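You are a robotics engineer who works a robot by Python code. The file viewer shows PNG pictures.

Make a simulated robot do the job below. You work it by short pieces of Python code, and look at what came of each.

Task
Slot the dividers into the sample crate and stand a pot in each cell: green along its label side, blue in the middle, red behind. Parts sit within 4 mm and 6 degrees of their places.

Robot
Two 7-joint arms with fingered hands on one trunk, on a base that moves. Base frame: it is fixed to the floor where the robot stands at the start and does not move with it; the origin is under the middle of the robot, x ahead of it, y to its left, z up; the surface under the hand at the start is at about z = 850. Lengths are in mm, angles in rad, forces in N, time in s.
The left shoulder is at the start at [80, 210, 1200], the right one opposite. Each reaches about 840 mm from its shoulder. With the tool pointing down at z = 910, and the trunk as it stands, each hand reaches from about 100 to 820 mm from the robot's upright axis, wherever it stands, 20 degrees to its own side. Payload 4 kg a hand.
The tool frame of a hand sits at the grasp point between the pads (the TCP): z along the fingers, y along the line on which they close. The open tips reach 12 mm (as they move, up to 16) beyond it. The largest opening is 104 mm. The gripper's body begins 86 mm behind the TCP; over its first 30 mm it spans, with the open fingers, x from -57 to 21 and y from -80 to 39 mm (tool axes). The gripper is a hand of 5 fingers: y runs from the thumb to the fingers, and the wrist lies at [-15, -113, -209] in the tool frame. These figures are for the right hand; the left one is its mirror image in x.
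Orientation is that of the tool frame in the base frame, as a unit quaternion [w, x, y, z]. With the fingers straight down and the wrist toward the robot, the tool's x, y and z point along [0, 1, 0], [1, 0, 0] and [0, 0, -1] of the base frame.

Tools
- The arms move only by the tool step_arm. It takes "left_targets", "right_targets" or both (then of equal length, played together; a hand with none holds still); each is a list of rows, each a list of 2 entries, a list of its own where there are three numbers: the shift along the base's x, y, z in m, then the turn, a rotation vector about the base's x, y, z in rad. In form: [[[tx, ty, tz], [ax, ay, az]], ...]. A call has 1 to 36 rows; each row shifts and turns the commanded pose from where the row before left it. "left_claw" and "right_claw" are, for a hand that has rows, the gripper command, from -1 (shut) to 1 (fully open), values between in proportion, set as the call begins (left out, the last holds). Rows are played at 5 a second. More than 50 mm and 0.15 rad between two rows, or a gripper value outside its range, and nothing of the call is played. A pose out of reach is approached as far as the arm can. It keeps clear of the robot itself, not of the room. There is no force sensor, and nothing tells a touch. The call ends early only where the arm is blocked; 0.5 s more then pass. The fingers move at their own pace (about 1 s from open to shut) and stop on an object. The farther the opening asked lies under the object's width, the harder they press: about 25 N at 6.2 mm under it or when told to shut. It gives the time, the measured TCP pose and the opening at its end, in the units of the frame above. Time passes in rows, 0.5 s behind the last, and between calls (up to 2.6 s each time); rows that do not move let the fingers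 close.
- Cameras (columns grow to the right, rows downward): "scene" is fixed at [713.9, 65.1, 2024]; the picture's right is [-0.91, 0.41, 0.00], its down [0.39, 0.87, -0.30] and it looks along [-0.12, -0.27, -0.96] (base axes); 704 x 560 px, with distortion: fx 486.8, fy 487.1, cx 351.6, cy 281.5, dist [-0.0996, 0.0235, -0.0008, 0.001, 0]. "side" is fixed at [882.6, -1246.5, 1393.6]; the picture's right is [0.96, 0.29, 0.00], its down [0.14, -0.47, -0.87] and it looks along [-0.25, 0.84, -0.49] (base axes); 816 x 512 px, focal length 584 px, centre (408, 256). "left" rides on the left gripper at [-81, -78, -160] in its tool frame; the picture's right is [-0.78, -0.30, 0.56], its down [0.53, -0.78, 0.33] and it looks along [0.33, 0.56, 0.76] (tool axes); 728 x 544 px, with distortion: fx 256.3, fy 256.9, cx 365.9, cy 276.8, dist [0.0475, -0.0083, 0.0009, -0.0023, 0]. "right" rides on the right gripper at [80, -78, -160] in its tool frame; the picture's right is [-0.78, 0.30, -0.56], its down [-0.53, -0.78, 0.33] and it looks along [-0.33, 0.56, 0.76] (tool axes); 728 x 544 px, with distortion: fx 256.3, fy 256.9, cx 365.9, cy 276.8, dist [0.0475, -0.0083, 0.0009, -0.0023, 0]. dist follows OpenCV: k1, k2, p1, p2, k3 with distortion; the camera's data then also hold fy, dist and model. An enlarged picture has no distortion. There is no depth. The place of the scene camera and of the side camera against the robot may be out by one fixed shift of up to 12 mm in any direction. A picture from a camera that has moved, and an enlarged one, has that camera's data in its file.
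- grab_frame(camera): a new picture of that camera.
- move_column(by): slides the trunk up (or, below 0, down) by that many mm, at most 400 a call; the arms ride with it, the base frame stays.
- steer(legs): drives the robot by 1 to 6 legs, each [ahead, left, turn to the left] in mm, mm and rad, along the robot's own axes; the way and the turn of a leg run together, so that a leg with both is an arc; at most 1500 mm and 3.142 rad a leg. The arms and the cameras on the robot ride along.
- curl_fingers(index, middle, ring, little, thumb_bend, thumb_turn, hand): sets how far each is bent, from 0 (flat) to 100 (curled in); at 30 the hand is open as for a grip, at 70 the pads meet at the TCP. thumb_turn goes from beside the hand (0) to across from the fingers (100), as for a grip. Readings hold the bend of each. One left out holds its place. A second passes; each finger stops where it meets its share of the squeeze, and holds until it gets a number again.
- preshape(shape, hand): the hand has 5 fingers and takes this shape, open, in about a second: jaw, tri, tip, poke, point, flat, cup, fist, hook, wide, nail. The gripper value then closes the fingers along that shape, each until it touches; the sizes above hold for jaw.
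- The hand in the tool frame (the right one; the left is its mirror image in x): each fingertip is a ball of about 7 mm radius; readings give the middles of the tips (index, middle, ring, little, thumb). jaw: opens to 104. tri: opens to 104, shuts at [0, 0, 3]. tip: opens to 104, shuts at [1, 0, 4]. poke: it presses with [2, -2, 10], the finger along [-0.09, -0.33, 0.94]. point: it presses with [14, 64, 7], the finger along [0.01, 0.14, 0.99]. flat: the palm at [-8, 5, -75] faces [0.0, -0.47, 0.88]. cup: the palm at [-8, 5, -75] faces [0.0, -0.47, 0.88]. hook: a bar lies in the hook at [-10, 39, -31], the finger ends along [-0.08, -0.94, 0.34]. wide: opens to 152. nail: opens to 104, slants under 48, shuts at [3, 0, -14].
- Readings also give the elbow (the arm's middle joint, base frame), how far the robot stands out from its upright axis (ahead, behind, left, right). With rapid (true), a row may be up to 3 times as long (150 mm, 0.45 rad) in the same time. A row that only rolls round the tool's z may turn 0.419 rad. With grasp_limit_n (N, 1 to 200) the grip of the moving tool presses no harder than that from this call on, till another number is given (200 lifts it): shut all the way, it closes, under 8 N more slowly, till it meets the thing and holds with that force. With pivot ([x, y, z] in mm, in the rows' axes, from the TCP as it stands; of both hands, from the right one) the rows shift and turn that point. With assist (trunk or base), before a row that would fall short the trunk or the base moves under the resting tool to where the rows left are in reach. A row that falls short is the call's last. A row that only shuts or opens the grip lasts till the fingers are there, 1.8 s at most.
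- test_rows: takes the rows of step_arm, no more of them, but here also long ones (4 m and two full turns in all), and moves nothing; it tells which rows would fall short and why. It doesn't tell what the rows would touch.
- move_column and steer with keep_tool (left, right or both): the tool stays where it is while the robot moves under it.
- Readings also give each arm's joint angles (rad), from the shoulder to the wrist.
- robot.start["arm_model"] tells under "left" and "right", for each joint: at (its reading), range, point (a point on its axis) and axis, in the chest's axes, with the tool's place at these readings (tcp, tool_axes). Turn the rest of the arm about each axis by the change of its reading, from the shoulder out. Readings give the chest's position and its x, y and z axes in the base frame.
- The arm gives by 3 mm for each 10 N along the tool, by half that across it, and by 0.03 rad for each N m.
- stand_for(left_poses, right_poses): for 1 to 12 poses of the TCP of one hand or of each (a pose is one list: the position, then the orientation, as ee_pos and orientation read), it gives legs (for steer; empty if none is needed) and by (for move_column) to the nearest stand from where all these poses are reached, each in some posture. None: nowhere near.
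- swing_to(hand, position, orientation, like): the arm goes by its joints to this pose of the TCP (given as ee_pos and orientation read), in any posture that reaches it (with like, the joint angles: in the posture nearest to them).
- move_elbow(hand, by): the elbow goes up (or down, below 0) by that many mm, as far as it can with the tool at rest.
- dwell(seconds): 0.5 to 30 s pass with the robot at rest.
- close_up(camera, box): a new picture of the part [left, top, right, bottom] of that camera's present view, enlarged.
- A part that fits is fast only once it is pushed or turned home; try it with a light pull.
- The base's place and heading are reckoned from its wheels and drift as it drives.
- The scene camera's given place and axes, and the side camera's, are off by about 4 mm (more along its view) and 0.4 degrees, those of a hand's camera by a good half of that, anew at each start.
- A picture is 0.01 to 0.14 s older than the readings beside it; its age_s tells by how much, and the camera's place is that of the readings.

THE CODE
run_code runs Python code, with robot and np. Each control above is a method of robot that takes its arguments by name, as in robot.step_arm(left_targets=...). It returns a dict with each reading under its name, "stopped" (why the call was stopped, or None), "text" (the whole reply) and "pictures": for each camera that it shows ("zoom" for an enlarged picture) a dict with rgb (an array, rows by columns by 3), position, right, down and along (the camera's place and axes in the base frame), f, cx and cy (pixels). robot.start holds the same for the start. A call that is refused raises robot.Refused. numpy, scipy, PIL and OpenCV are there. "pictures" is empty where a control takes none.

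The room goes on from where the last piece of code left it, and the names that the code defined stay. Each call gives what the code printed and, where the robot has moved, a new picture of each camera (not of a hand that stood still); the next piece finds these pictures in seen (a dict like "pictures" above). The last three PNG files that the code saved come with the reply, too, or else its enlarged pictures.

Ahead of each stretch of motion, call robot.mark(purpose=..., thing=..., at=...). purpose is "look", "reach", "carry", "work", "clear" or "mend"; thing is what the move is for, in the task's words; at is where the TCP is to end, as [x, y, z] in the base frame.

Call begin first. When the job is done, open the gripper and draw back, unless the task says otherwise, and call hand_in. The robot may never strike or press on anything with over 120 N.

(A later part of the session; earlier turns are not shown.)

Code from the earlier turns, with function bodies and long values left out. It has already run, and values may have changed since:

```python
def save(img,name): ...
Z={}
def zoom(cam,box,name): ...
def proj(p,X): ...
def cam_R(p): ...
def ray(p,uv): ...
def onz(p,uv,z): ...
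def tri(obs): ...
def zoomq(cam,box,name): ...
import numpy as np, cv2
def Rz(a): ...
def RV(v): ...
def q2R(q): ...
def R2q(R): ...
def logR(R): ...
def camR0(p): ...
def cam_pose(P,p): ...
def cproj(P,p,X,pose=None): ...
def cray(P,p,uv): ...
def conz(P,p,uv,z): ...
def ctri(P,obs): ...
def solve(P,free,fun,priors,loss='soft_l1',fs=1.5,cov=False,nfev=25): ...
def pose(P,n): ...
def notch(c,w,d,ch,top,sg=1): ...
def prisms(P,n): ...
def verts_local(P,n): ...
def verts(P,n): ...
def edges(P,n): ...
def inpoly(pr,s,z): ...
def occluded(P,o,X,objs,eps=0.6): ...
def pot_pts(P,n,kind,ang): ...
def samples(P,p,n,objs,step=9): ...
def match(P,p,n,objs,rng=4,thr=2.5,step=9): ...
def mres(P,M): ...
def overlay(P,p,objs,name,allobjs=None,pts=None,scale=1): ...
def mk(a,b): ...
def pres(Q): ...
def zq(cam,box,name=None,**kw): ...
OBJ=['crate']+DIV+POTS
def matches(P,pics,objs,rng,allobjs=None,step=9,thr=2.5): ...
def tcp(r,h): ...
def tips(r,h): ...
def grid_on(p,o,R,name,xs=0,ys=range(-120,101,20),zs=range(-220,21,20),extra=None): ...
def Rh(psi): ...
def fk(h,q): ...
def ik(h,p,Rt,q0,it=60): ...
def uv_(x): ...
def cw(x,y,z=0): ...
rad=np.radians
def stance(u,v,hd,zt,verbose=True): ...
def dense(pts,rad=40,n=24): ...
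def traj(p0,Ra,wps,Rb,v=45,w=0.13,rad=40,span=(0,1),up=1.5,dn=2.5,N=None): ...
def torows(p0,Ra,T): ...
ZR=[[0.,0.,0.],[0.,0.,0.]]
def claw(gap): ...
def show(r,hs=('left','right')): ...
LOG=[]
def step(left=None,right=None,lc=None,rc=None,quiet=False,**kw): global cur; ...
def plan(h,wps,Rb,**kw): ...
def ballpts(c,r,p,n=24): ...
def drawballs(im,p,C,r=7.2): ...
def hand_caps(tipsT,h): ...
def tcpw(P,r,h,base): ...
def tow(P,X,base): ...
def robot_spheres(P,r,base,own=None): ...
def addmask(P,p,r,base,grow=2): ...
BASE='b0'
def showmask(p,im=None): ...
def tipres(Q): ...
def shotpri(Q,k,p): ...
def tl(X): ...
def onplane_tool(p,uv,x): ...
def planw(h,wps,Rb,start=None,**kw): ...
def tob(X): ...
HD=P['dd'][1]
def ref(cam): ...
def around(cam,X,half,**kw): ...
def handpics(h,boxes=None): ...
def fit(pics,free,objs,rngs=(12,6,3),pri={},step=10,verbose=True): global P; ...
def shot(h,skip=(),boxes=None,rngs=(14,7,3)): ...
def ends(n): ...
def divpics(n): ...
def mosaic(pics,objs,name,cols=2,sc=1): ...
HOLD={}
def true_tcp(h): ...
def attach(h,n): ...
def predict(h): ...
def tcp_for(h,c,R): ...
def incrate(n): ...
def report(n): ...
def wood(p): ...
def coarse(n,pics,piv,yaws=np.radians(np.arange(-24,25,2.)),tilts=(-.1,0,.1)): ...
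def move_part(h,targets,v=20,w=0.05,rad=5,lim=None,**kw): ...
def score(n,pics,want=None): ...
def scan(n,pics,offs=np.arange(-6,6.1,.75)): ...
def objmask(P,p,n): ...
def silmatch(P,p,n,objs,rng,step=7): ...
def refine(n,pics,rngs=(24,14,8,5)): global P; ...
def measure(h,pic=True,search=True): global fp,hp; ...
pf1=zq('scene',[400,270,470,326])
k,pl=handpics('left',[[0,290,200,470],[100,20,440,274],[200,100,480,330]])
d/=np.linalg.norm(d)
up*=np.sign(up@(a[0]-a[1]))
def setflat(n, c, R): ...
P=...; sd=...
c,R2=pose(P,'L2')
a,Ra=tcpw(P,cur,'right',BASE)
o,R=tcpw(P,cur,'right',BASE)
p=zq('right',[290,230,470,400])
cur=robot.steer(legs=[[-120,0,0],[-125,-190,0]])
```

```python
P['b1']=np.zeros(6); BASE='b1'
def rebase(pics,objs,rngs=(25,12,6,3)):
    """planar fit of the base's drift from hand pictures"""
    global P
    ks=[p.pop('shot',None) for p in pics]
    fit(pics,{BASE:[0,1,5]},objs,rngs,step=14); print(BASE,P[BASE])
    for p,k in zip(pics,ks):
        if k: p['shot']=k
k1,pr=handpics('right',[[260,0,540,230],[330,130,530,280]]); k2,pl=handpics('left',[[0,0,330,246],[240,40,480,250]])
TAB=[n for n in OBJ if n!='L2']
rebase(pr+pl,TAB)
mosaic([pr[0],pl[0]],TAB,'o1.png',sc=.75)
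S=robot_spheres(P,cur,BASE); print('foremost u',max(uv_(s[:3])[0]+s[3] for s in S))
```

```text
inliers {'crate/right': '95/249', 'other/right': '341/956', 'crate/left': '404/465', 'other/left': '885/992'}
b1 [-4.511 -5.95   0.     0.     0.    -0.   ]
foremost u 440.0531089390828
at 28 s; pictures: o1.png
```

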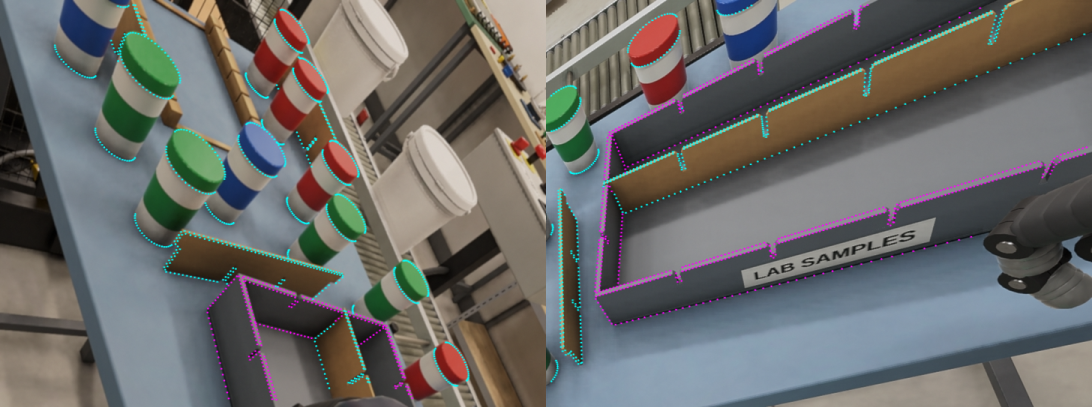

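```python
hp=shot('right',skip=['L2'],boxes=[[260,0,540,230],[330,130,530,280]]); hp=shot('left',skip=['L2'],boxes=[[0,0,330,246],[240,40,480,250]])
print(cur['trunk travel left (down, up)'])
cur=robot.move_column(by=-400); show(cur); print(cur['trunk travel left (down, up)'])
cur=robot.move_column(by=max(-170,cur['trunk travel left (down, up)'][0]+2)); show(cur); print(cur['trunk travel left (down, up)'])
c,R2=pose(P,'L2'); g2=c+R2@[0,0,HD/2]; psi2=np.arctan2(R2[1,2],R2[0,2])
rows=planw('right',[[g2[0],g2[1],0]],Rh(psi2)); print(robot.test_rows(right_targets=rows)['text'])
rows=planw('right',[[g2[0],g2[1],45]],Rh(psi2))
step(right=rows,rc=claw(49)); print(cur['right_fingertips'])
```

```text
inliers {'crate/right': '229/250', 'other/right': '738/954'}
shot sh18 true-read [-0.44  -0.141 -0.101] [ 0.001  0.002 -0.002]
inliers {'crate/left': '409/465', 'other/left': '888/992'}
shot sh19 true-read [0.495 0.702 0.603] [-0.     0.001 -0.001]
[-574.0, 266.0]
t 33.2 stopped None
  left [ 253.3 -180.7  707.2] psi 0.16 z axis [-0.001  0.004 -1.   ] gap 103.7 elbow [11.6, -162.7, 646.1] q [-0.81  1.1   0.31  1.67 -0.69 -2.02  0.05]
  right [ 229.3 -432.7  610.8] psi 23.83 z axis [ 0.003 -0.002 -1.   ] gap 54.1 elbow [-54.9, -605.7, 611.5] q [ 1.04  0.95 -0.92  1.94  1.01 -1.66  0.05]
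[-174.0, 666.0]
t 35.9 stopped None
  left [ 252.4 -178.8  536.9] psi 0.16 z axis [-0.001  0.004 -1.   ] gap 103.7 elbow [12.1, -165.7, 472.6] q [-0.81  1.09  0.31  1.67 -0.69 -2.01  0.05]
  right [ 228.5 -431.3  441.4] psi 23.83 z axis [ 0.005 -0.003 -1.   ] gap 54.1 elbow [-56.3, -605.8, 441.7] q [ 1.04  0.94 -0.92  1.94  1.   -1.66  0.04]
[-4.0, 836.0]
every row is in reach
right fingertips at the last pose, as now bent (base frame): [[298.0, -372.0, 9.0], [267.0, -396.0, 47.0], [271.0, -412.0, 56.0], [274.0, -422.0, 62.0], [235.0, -399.0, 11.0]]
t 39.1 stopped None
  right [ 267.2 -384.7   45.2] psi 23.83 z axis [-0.003 -0.001 -1.   ] gap 49.2 elbow [-110.7, -494.1, 350.6] q [ 0.95  0.39 -1.28  1.04  0.7  -0.58 -0.46]
[[0.7, 30.7, -12.5], [-9.4, -4.3, -46.8], [-24.6, -6.7, -54.6], [-36.4, -7.9, -62.0], [1.1, -32.5, -13.9]]
at 39 s; pictures: scene, right, left, side, 222_zoom.png, 223_zoom.png, 224_zoom.png
```

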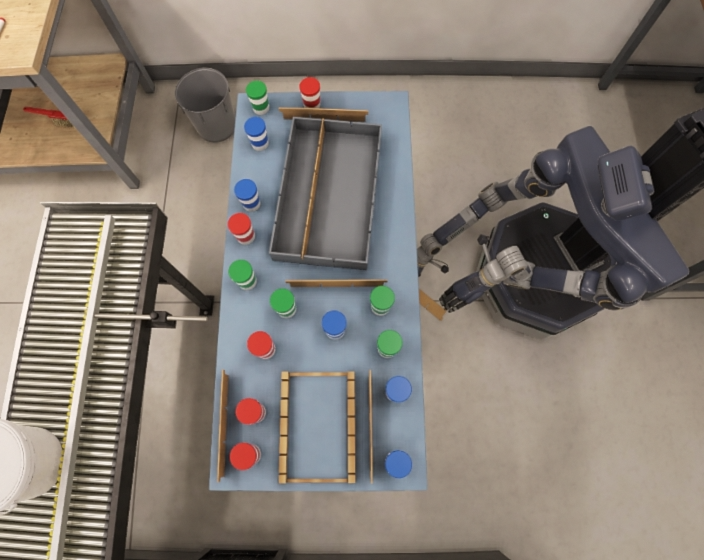

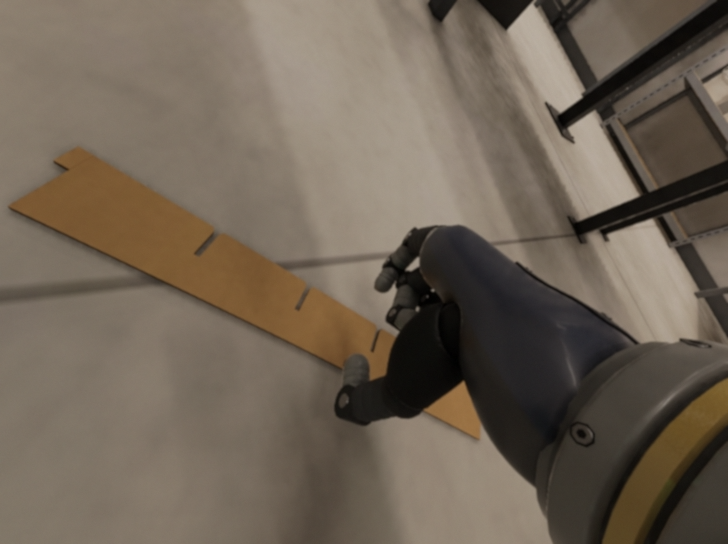

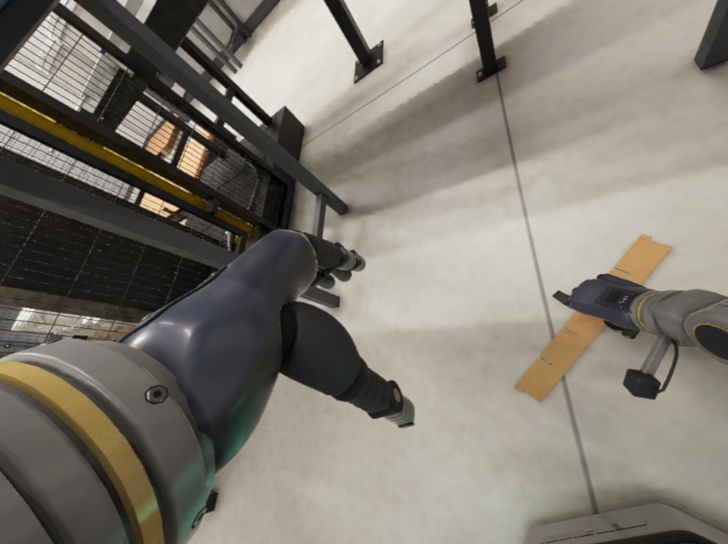

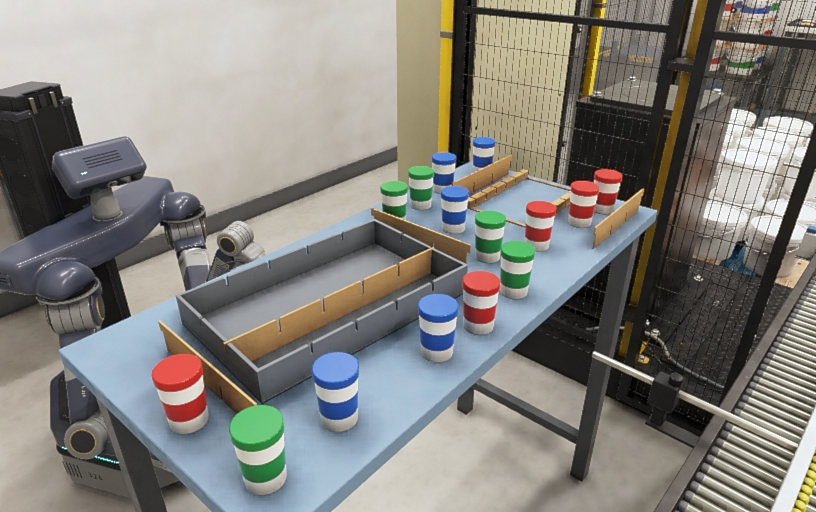

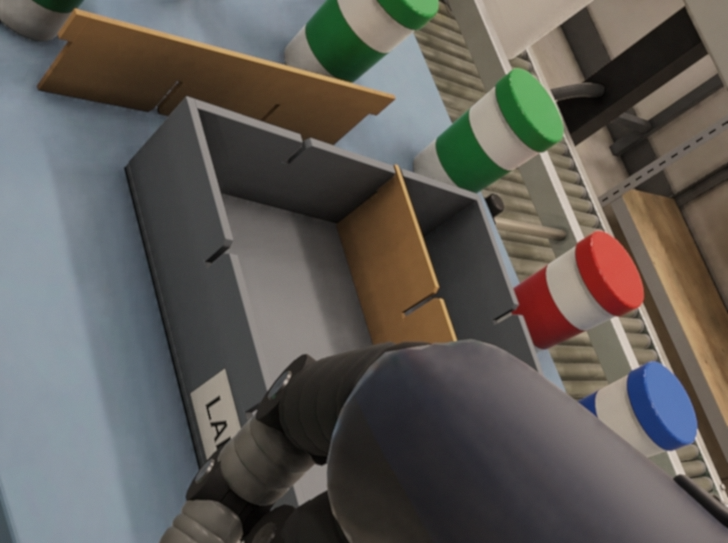

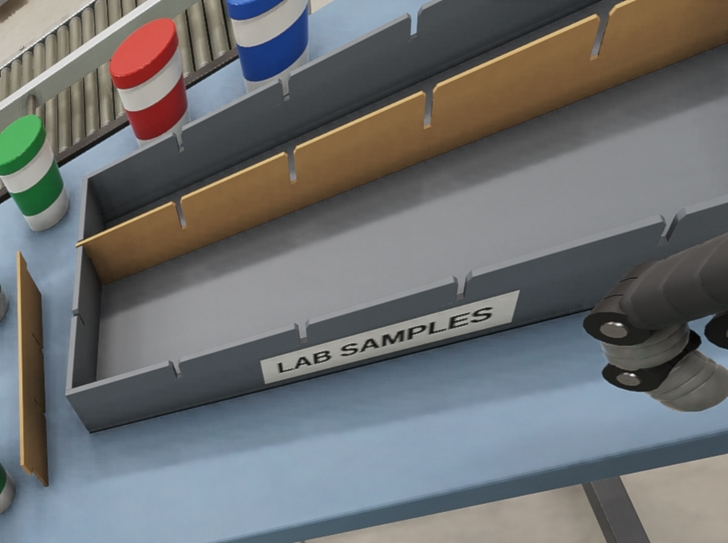

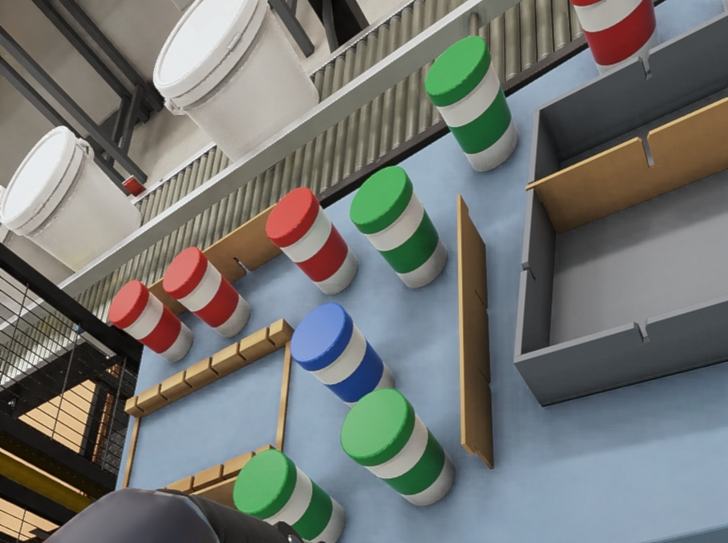

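```python
def hpics(h,boxes): return [addmask(P,zq(h,b,base=BASE),cur,BASE) for b in boxes]
def fit_in_hand_cam(n,pics,rngs=(30,15,8,4),idx=None):
    global P
    for rng in rngs:
        M=[m for m in (silmatch(P,p,n,[n],rng) for p in pics) if m]
        P,r,sd=solve(P,{n:idx},lambda Q:mres(Q,M),{},fs=rng/4,nfev=4)
    M=matches(P,pics,[n],2.5,allobjs=[n],step=7); P,r,sd=solve(P,{n:idx},lambda Q:mres(Q,M),{},fs=.6,nfev=4)
    print('inl',(np.abs(r)<1).sum(),sum(m['tot'] for m in M),'sd',sd[n])
def in_tool(h,n):
    o,R=true_tcp(h); c,Rn=pose(P,n); print(n,'middle in tool',R.T@(c+Rn@[0,0,HD/2]-o),'normal',R.T@Rn[:,0],'long',R.T@Rn[:,1],'up',R.T@Rn[:,2])
def wood(p):
    if '_w' not in p:
        hsv=cv2.cvtColor(p['rgb'],cv2.COLOR_RGB2HSV); m=(hsv[...,0]>=9)&(hsv[...,0]<=24)&(hsv[...,1]>105)&(hsv[...,2]>35)
        p['_w']=cv2.distanceTransform((~m).astype(np.uint8),cv2.DIST_L2,3)
    return p['_w']
pics=hpics('right',[[0,120,250,307],[190,210,410,390],[380,340,540,460]])
fit_in_hand_cam('L2',pics); in_tool('right','L2'); print(pose(P,'L2'))
mosaic(pics,['L2'],'o1.png',sc=.75)
```

```text
inl 397 461 sd [0.027 0.036 0.092 0.001 0.002 0.001]
L2 middle in tool [-0.105  2.25  40.637] normal [ 0.003 -0.027 -1.   ] long [-1.     0.007 -0.003] up [ 0.007  1.    -0.027]
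(array([ 242.082, -400.032,    3.951]), array([[-0.023,  0.41 ,  0.912],
       [-0.008, -0.912,  0.41 ],
       [ 1.   ,  0.002,  0.025]]))
at 39 s; pictures: o1.png
```

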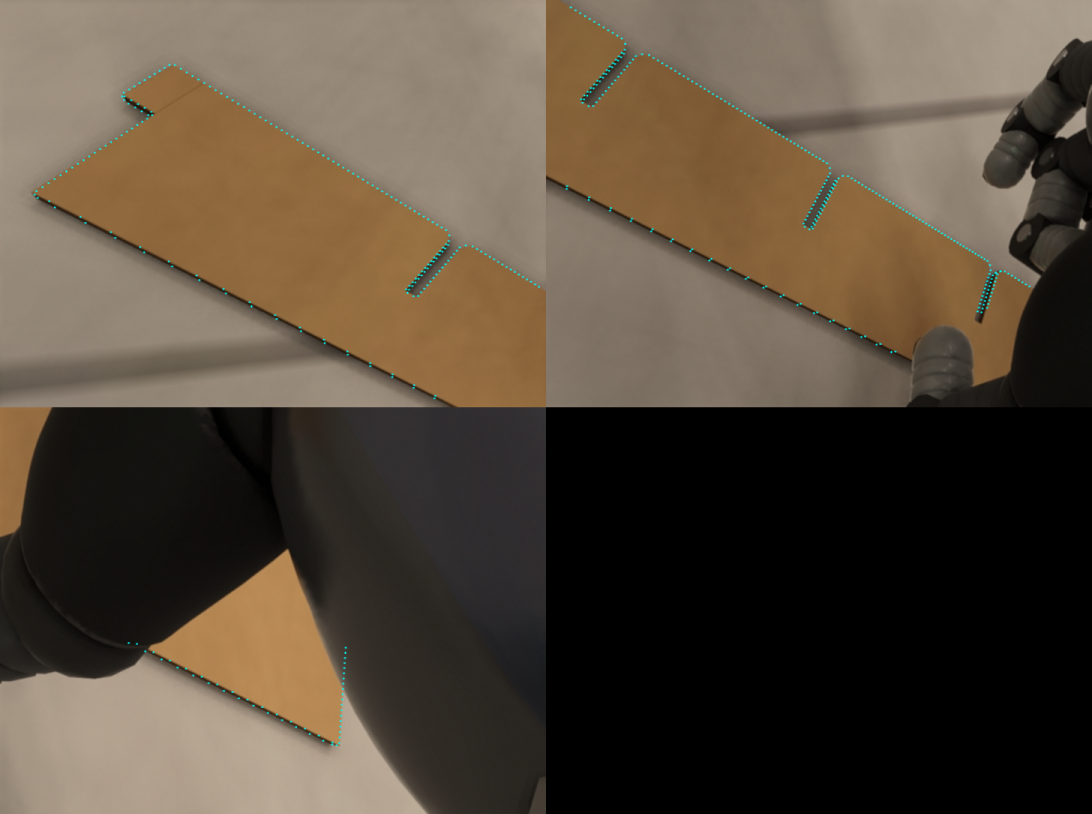

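```python
c,R2=pose(P,'L2'); up=R2[:,2]*[1,1,0]; up/=np.linalg.norm(up); d=np.array([up[1],-up[0],0])
for zz in(0.,1.5,3,4.5):
    setflat('L2',np.r_[c[:2],zz],np.c_[np.cross(d,up),d,up])
    for rng in(10,5,2.5):
        M=matches(P,pics[:2],['L2'],rng,allobjs=['L2'],step=7); P,r,sd=solve(P,{'L2':[0,1,5]},lambda Q:mres(Q,M),{},fs=.6,nfev=4)
    print(zz,(np.abs(r)<1).sum(),np.median(np.abs(r)))
for rng in(4,2.5):
    M=matches(P,pics[:2],['L2'],rng,allobjs=['L2'],step=7); P,r,sd=solve(P,{'L2':[0,1,2,5]},lambda Q:mres(Q,M),{},fs=.6,nfev=4)
print(pose(P,'L2')[0],(np.abs(r)<1).sum(),np.median(np.abs(r))); in_tool('right','L2')
pl=hpics('left',[[490,220,728,420]]); 
Ps=P['L2'].copy()
mosaic(pics[:2]+pl,['L2'],'o1.png')
```

```text
0.0 157 0.27932277145833906
1.5 152 0.3348263537089877
3 198 0.9883836205257244
4.5 326 0.23810921322181752
[ 242.564 -399.838    4.139] 367 0.16968134838988347
L2 middle in tool [-0.092  2.777 41.053] normal [ 0.001 -0.003 -1.   ] long [-1.     0.008 -0.001] up [ 0.008  1.    -0.003]
at 39 s; pictures: o1.png
```

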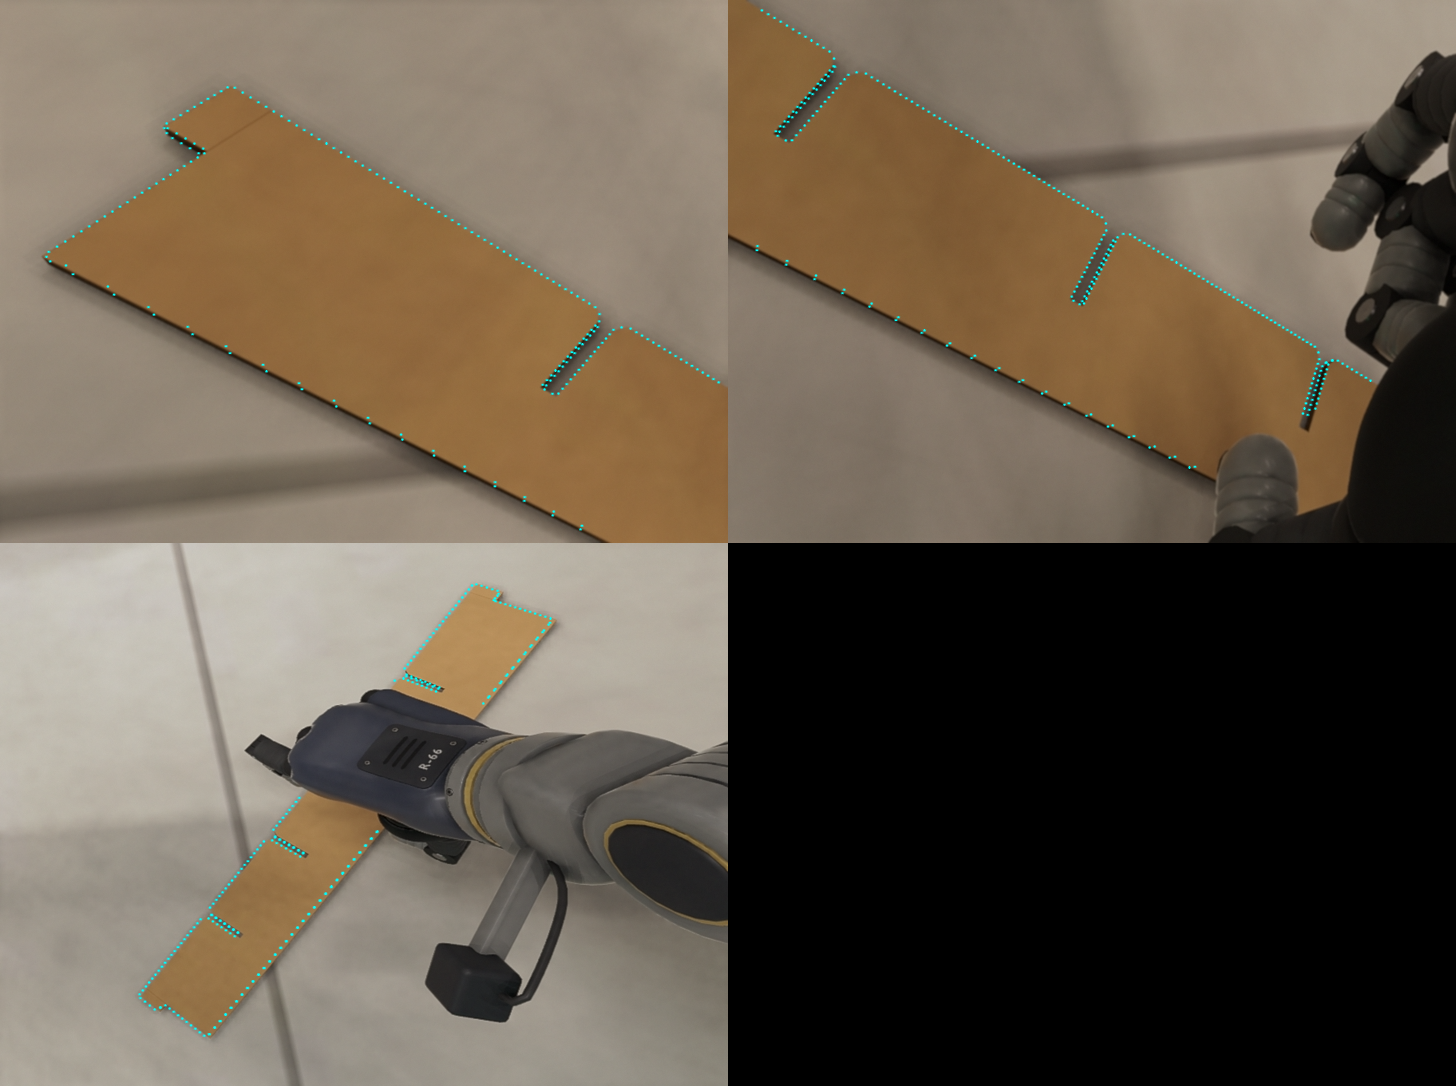

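```python
c,R2=pose(P,'L2'); mid=c+R2@[0,0,HD/2]; psi2=np.arctan2(R2[1,2],R2[0,2]); Rg=Rh(psi2)
g=mid+Rg@[-0.8,0.9,0]; g[2]=mid[2]-1.55-3.5-1.0
step(right=planw('right',[g+[0,0,18],g],Rg,v=14,rad=8,span=(0,.6),dn=3)); print(cur['right_fingertips'],cur['right_bend'])
pics=hpics('right',[[0,120,250,307],[190,210,410,390]])
fit_in_hand_cam('L2',pics,rngs=(15,8,4),idx=[0,1,2,5]); in_tool('right','L2')
pz=hpics('right',[[310,255,430,410]]); pl=hpics('left',[[540,260,660,360]])
mosaic(pz+pl,['L2'],'o1.png')
```

```text
t 40.6 stopped None
  right [ 271.  -385.1   -3.6] psi 24.24 z axis [-0.002  0.001 -1.   ] gap 49.2 elbow [-82.3, -496.3, 357.8] q [ 0.78  0.46 -1.29  0.78  0.95 -0.4  -0.59]
[[0.7, 30.7, -12.5], [-9.4, -4.3, -46.8], [-24.6, -6.7, -54.6], [-36.4, -7.9, -62.0], [1.1, -32.5, -13.9]] [59.0, 93.0, 95.0, 96.0, 38.0, 100.0]
inl 209 293 sd [0.07  0.052 0.11  0.   ]
L2 middle in tool [ 1.997 -1.359 -9.077] normal [ 0.002 -0.001 -1.   ] long [-1.     0.003 -0.002] up [ 0.003  1.    -0.001]
at 41 s; pictures: scene, right, side, o1.png
```

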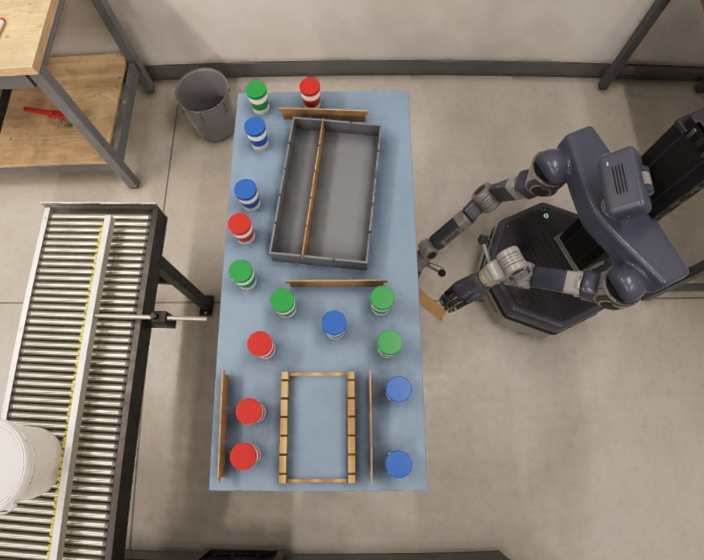

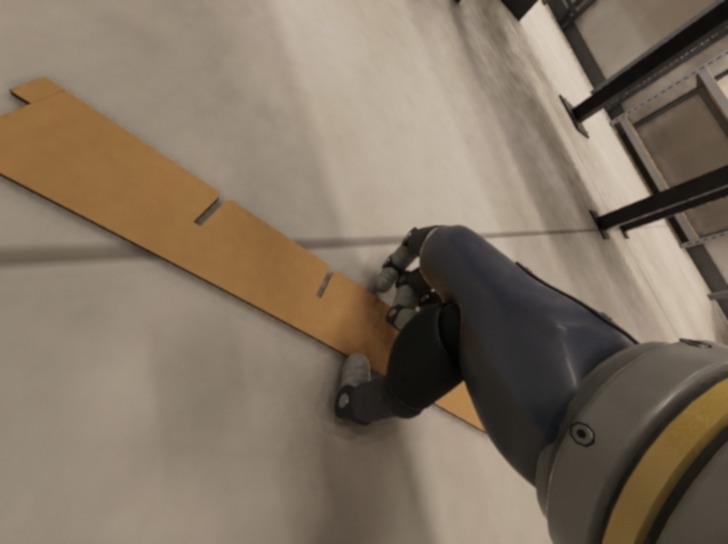

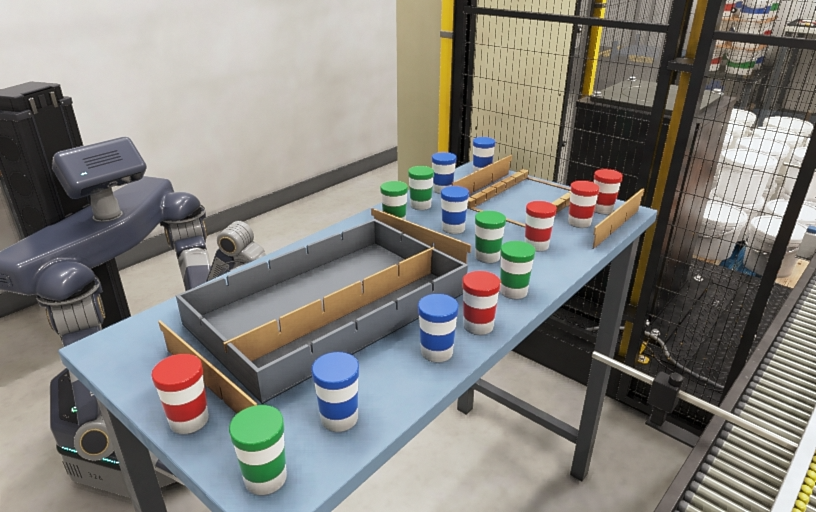

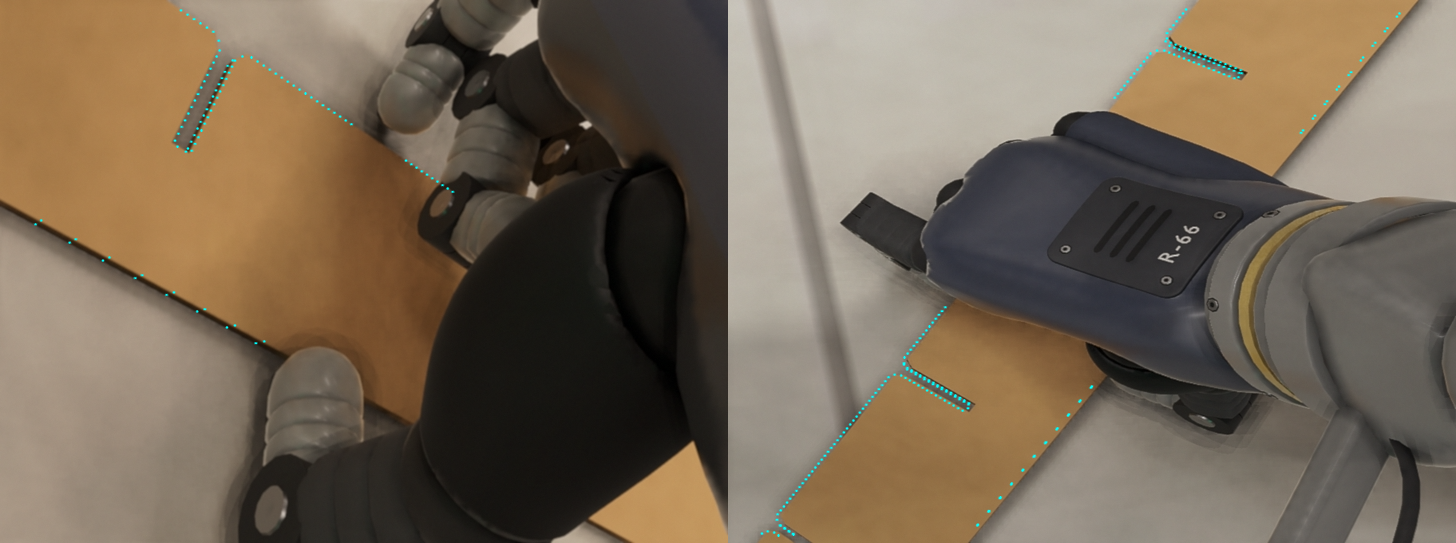

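```python
best=None
for dz in(-4,-3,-2,-1,0,1,2):
    P['L2']=Ps.copy(); P['L2'][2]+=dz
    for rng in(10,5,2.5):
        M=matches(P,pics,['L2'],rng,allobjs=['L2'],step=7); P,r,sd=solve(P,{'L2':[0,1,5]},lambda Q:mres(Q,M),{},fs=.6,nfev=4)
    s=(np.abs(r)<.7).sum(); print(dz,s,end=' '); in_tool('right','L2')
    if best is None or s>best[0]: best=(s,P['L2'].copy())
P['L2']=best[1]
for rng in(3,2.5):
    M=matches(P,pics+pz,['L2'],rng,allobjs=['L2'],step=7); P,r,sd=solve(P,{'L2':[0,1,2,5]},lambda Q:mres(Q,M),{},fs=.6,nfev=4)
in_tool('right','L2')
T=tips(cur,'right'); T=tow(P,T,BASE)
save(np.hstack([drawballs(overlay(P,pz[0],['L2'],None),pz[0],T[[0,4]]),overlay(P,pics[0],['L2'],None)]),'o1.png')
```

```text
-4 93 L2 middle in tool [ 2.554  0.1   -3.735] normal [ 0.002 -0.001 -1.   ] long [-1.     0.002 -0.002] up [ 0.002  1.    -0.001]
-3 98 L2 middle in tool [ 2.258 -0.214 -4.735] normal [ 0.002 -0.001 -1.   ] long [-1.     0.003 -0.002] up [ 0.003  1.    -0.001]
-2 94 L2 middle in tool [ 1.96  -0.524 -5.735] normal [ 0.002 -0.001 -1.   ] long [-1.     0.003 -0.002] up [ 0.003  1.    -0.001]
-1 194 L2 middle in tool [ 1.749  0.174 -6.736] normal [ 0.002 -0.001 -1.   ] long [-1.     0.003 -0.002] up [ 0.003  1.    -0.001]
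0 178 L2 middle in tool [ 2.163 -0.394 -7.735] normal [ 0.002 -0.001 -1.   ] long [-1.     0.003 -0.002] up [ 0.003  1.    -0.001]
1 178 L2 middle in tool [ 1.997 -1.121 -8.734] normal [ 0.002 -0.001 -1.   ] long [-1.     0.003 -0.002] up [ 0.003  1.    -0.001]
2 205 L2 middle in tool [ 1.692 -1.746 -9.734] normal [ 0.002 -0.001 -1.   ] long [-1.     0.003 -0.002] up [ 0.003  1.    -0.001]
L2 middle in tool [ 1.683 -1.776 -9.79 ] normal [ 0.002 -0.001 -1.   ] long [-1.     0.003 -0.002] up [ 0.003  1.    -0.001]
at 41 s; pictures: o1.png
```

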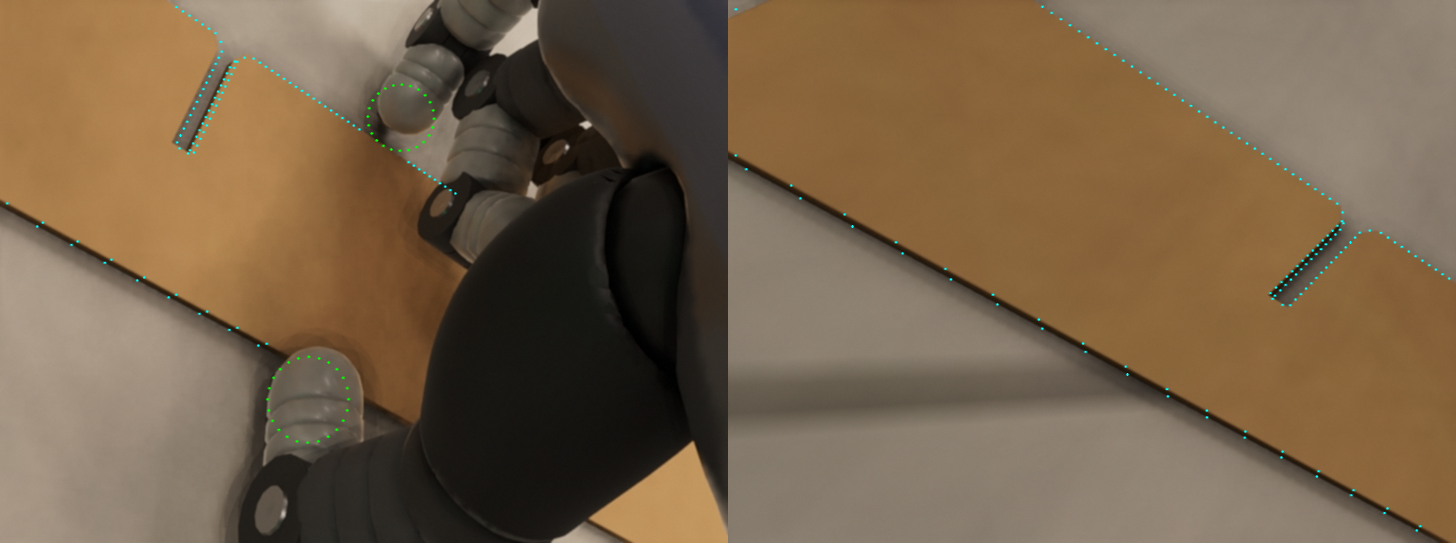

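```python
save(pics[1]['rgb'],'o1.png')
pe=hpics('right',[[0,60,200,210],[400,360,520,450]])
for dz in(-4,-3,-2,-1,0,1,2):
    P['L2']=Ps.copy(); P['L2'][2]+=dz
    for rng in(10,5,2.5):
        M=matches(P,pics+pe,['L2'],rng,allobjs=['L2'],step=7); P,r,sd=solve(P,{'L2':[0,1,5]},lambda Q:mres(Q,M),{},fs=.6,nfev=4)
    s=(np.abs(r)<.7).sum(); print(dz,s,end=' '); in_tool('right','L2')
```

```text
-4 77 L2 middle in tool [ 2.571 -0.373 -3.734] normal [ 0.002 -0.001 -1.   ] long [-1.    -0.001 -0.002] up [-0.001  1.    -0.001]
-3 123 L2 middle in tool [ 2.249 -0.226 -4.735] normal [ 0.002 -0.001 -1.   ] long [-1.     0.002 -0.002] up [ 0.002  1.    -0.001]
-2 111 L2 middle in tool [ 1.891 -0.551 -5.735] normal [ 0.002 -0.001 -1.   ] long [-1.     0.002 -0.002] up [ 0.002  1.    -0.001]
-1 179 L2 middle in tool [ 1.775 -0.258 -6.736] normal [ 0.002 -0.001 -1.   ] long [-1.    -0.    -0.002] up [-0.     1.    -0.001]
0 239 L2 middle in tool [ 2.175 -0.348 -7.735] normal [ 0.002 -0.001 -1.   ] long [-1.     0.003 -0.002] up [ 0.003  1.    -0.001]
1 219 L2 middle in tool [ 1.938 -1.045 -8.735] normal [ 0.002 -0.001 -1.   ] long [-1.     0.003 -0.002] up [ 0.003  1.    -0.001]
2 180 L2 middle in tool [ 1.666 -1.323 -9.735] normal [ 0.002 -0.001 -1.   ] long [-1.     0.005 -0.002] up [ 0.005  1.    -0.001]
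at 41 s; pictures: o1.png
```

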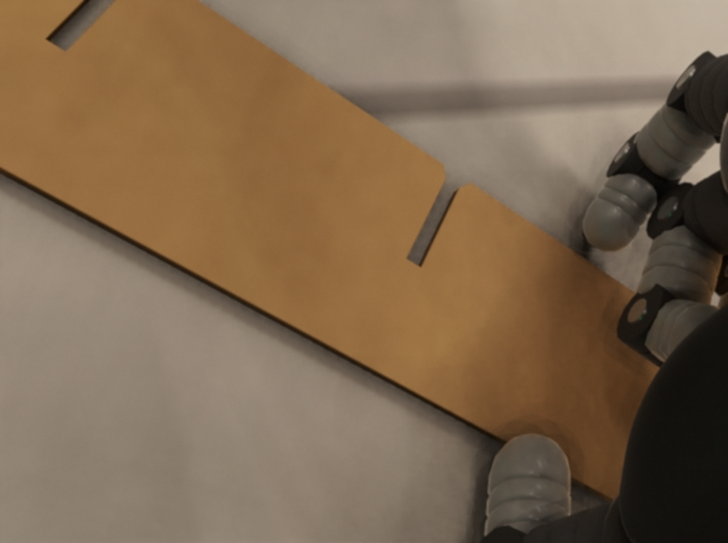

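```python
prev=pics[1]
step(right=[[[0,0,-0.002],[0,0,0]]]); print(cur['right_fingertips'],cur['right_bend'])
pics=hpics('right',[[0,120,250,307],[190,210,410,390]])
def shiftof(a,b,box):
    x0,y0,x1,y1=box; A=cv2.cvtColor(a['rgb'],cv2.COLOR_RGB2GRAY).astype(np.float32); B=cv2.cvtColor(b['rgb'],cv2.COLOR_RGB2GRAY).astype(np.float32)
    r=cv2.matchTemplate(B[max(0,y0-20):y1+20,x0-20:x1+20],A[y0:y1,x0:x1],cv2.TM_CCOEFF_NORMED); j=np.unravel_index(r.argmax(),r.shape); return j[1]-20,j[0]-20,round(float(r.max()),2)
print('index',shiftof(prev,pics[1],(592,175,660,245)),'thumb',shiftof(prev,pics[1],(492,440,566,520)),'slot',shiftof(prev,pics[1],(390,160,480,280)),'middle',shiftof(prev,pics[1],(630,240,700,330)))
save(pics[1]['rgb'],'o1.png')
```

```text
t 41.0 stopped None
  right [ 271.5 -384.2   -3.9] psi 24.34 z axis [-0.002  0.001 -1.   ] gap 49.2 elbow [-79.4, -497.1, 358.0] q [ 0.77  0.46 -1.28  0.77  0.96 -0.39 -0.61]
[[0.7, 30.7, -12.5], [-9.4, -4.3, -46.8], [-24.6, -6.7, -54.6], [-36.4, -7.9, -62.0], [1.1, -32.5, -13.9]] [59.0, 93.0, 95.0, 96.0, 38.0, 100.0]
index (np.int64(0), np.int64(0), 0.99) thumb (np.int64(0), np.int64(0), 0.99) slot (np.int64(2), np.int64(-2), 0.99) middle (np.int64(0), np.int64(0), 0.99)
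at 41 s; pictures: scene, side, o1.png
```

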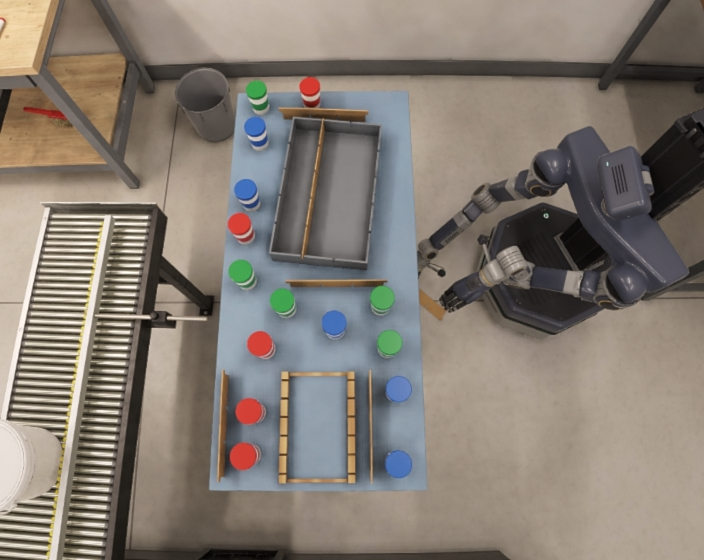

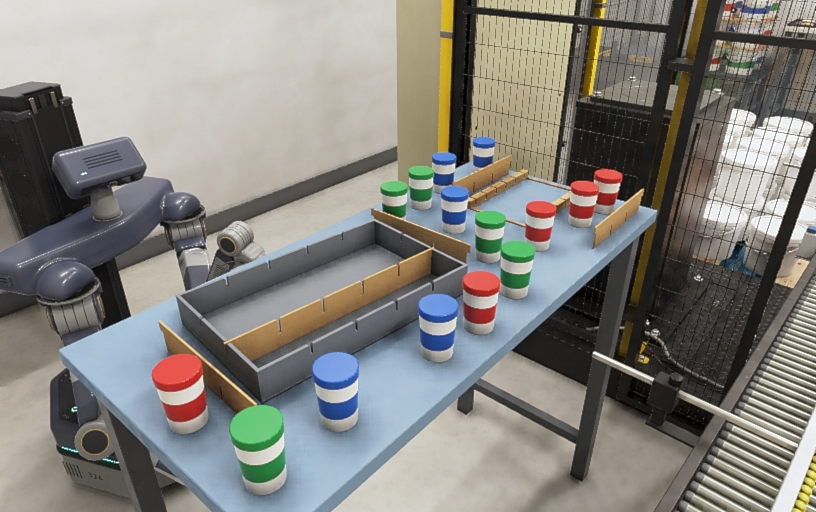

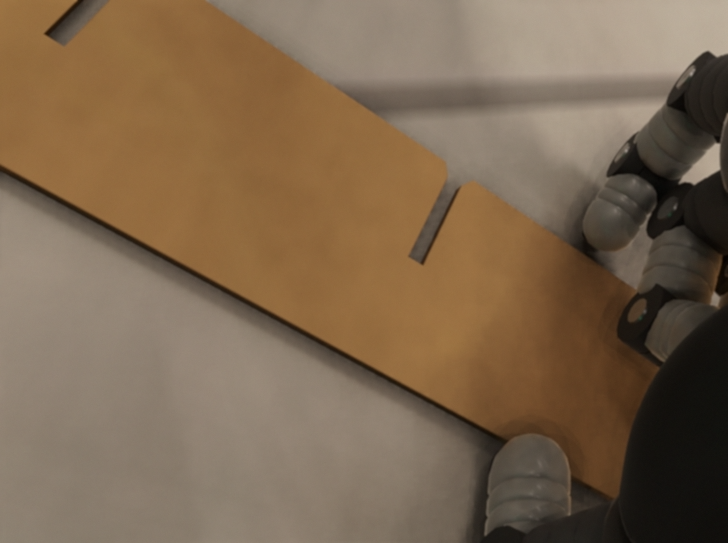

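```python
step(right=[ZR],rc=-1,grasp_limit_n=5); print(cur['right_fingertips'],cur['right_bend'])
pics=hpics('right',[[0,60,250,247],[190,210,410,390],[400,360,520,450]])
pz=hpics('right',[[310,255,430,410]]); pl=hpics('left',[[500,220,700,410]])
def fitL2(pics,idx=None,rngs=(20,10,5,2.5)):
    global P
    for rng in rngs:
        M=matches(P,pics,['L2'],rng,allobjs=['L2'],step=7); P,r,sd=solve(P,{'L2':idx},lambda Q:mres(Q,M),{},fs=max(.6,rng/5),nfev=4)
    print('inl',(np.abs(r)<1).sum(),sum(m['tot'] for m in M)); in_tool('right','L2')
P['L2']=Ps.copy(); fitL2(pics)
mosaic([pics[0],pz[0],pics[2],pl[0]],['L2'],'o1.png',sc=.75)
```

```text
t 42.1 stopped None
  right [ 271.2 -384.2   -4.1] psi 24.24 z axis [-0.002  0.001 -1.   ] gap 41.9 elbow [-82.1, -495.5, 357.5] q [ 0.77  0.46 -1.28  0.77  0.96 -0.39 -0.6 ]
[[2.3, 28.5, -12.8], [-9.5, -3.8, -52.6], [-25.2, -7.3, -60.3], [-36.5, -8.1, -65.0], [1.3, -31.8, -14.1]] [63.0, 96.0, 98.0, 99.0, 40.0, 100.0]
inl 287 338
L2 middle in tool [ 2.056 -1.168 -8.434] normal [ 0.003 -0.031 -1.   ] long [-1.    -0.002 -0.003] up [-0.002  1.    -0.031]
at 42 s; pictures: scene, right, side, o1.png
```

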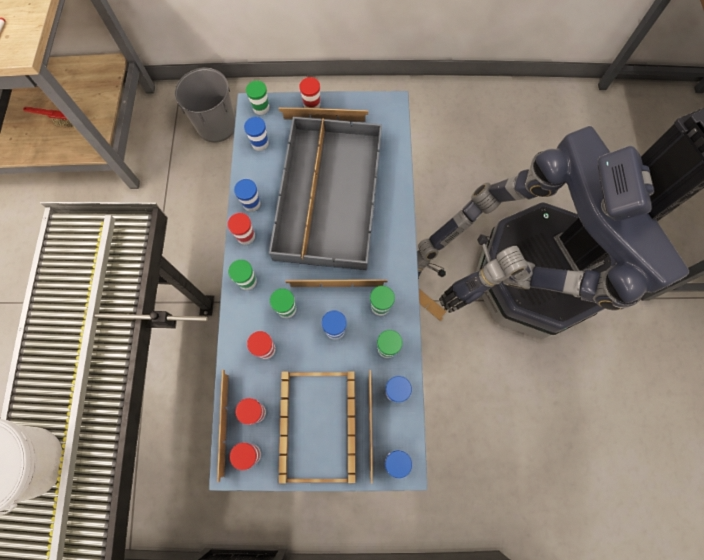

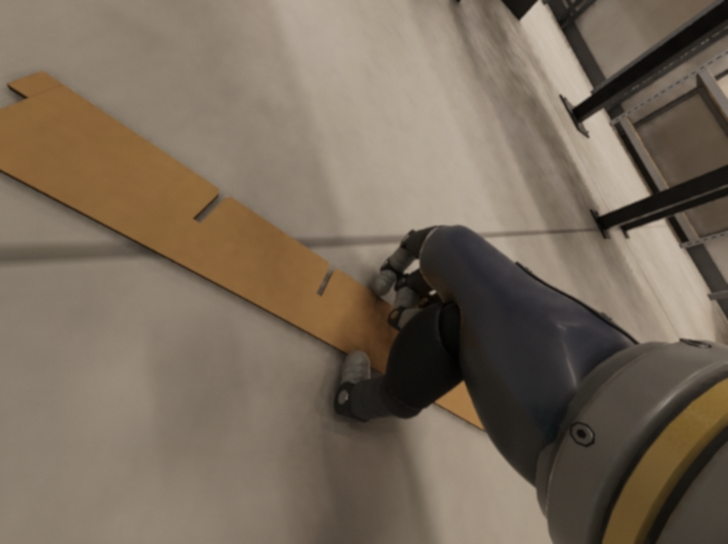

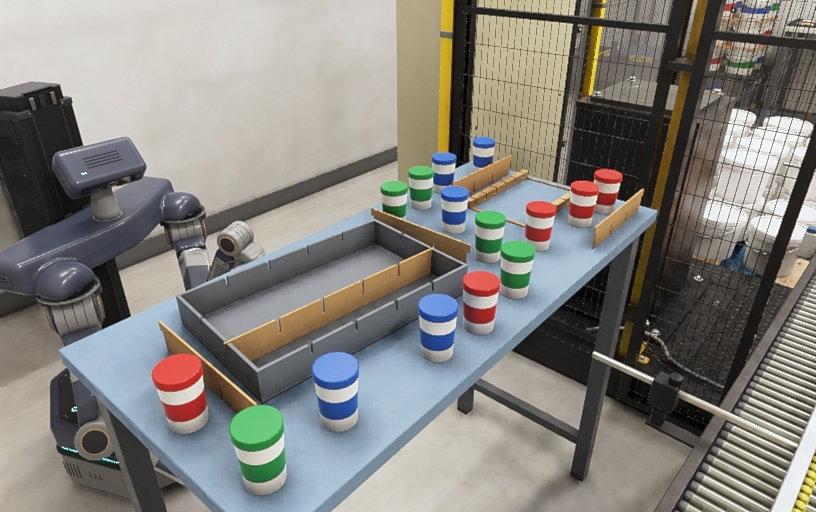

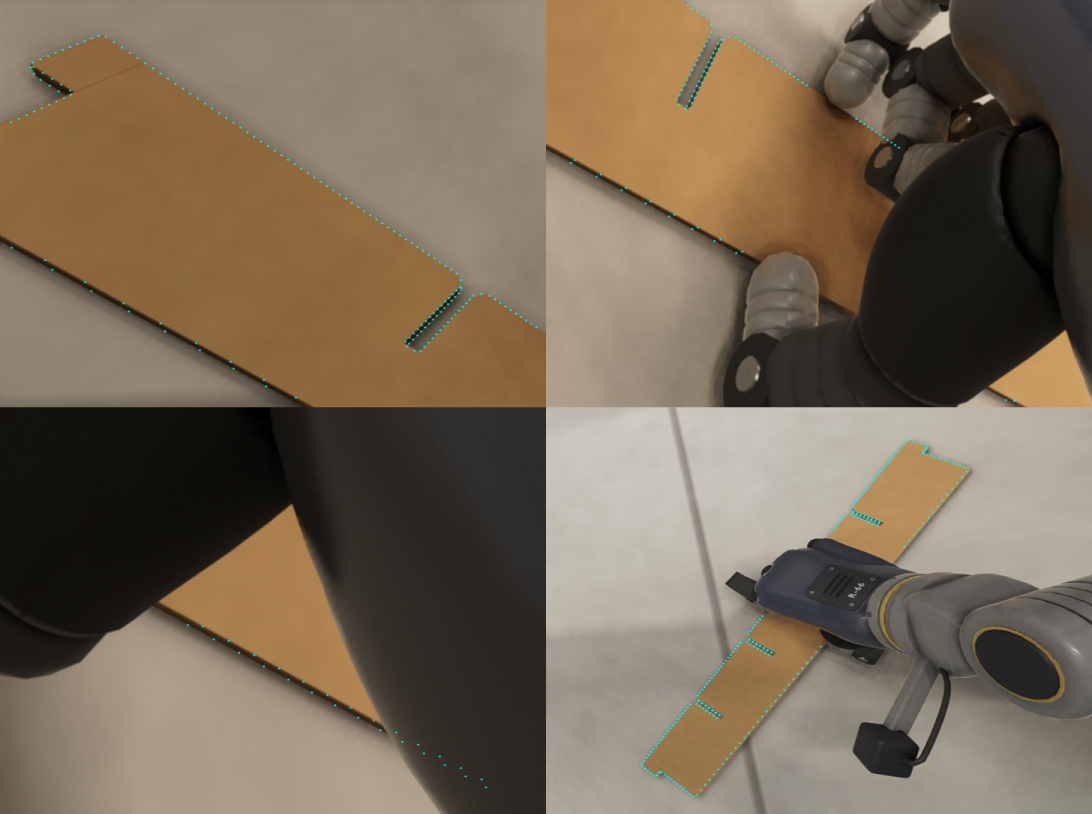

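```python
step(right=[[[0,0,dz],[0,0,0]] for dz in(0.003,0.006,0.008,0.007)]); print(cur['right_fingertips'],cur['right_bend'])
def lookL2(name='o1.png',init=True):
    global pics,pz,pl
    pics=hpics('right',[[0,60,250,247],[190,210,410,390],[400,360,520,450]]); pz=hpics('right',[[310,255,430,410]]); pl=hpics('left',[[500,220,700,410]])
    if init: predict('right')
    fitL2(pics+pz); attach('right','L2')
    mosaic([pics[0],pz[0],pics[2],pl[0]],['L2'],name,sc=.75)
o,R=tcpw(P,LOG[-2],'right',BASE); c,Rn=pose(P,'L2'); HOLD['right']=('L2',R.T@(c-o),R.T@Rn)
lookL2()
```

```text
t 43.3 stopped None
  right [ 270.3 -384.9   19. ] psi 24.34 z axis [-0.002  0.001 -1.   ] gap 41.9 elbow [-96.4, -498.7, 355.7] q [ 0.86  0.44 -1.29  0.9   0.82 -0.48 -0.52]
[[2.3, 28.5, -12.8], [-9.2, -3.2, -57.2], [-25.2, -6.0, -64.0], [-36.7, -6.1, -68.5], [1.3, -31.8, -14.1]] [63.0, 100.0, 100.0, 100.0, 40.0, 100.0]
inl 348 466
L2 middle in tool [ 1.874 -2.005 -7.649] normal [ 0.046 -0.023 -0.999] long [-0.999 -0.    -0.046] up [ 0.001  1.    -0.023]
in hand [  1.853 -26.705  -7.079] top [ 1.895 22.694 -8.22 ] up [ 0.001  1.    -0.023]
at 43 s; pictures: scene, right, side, o1.png
```

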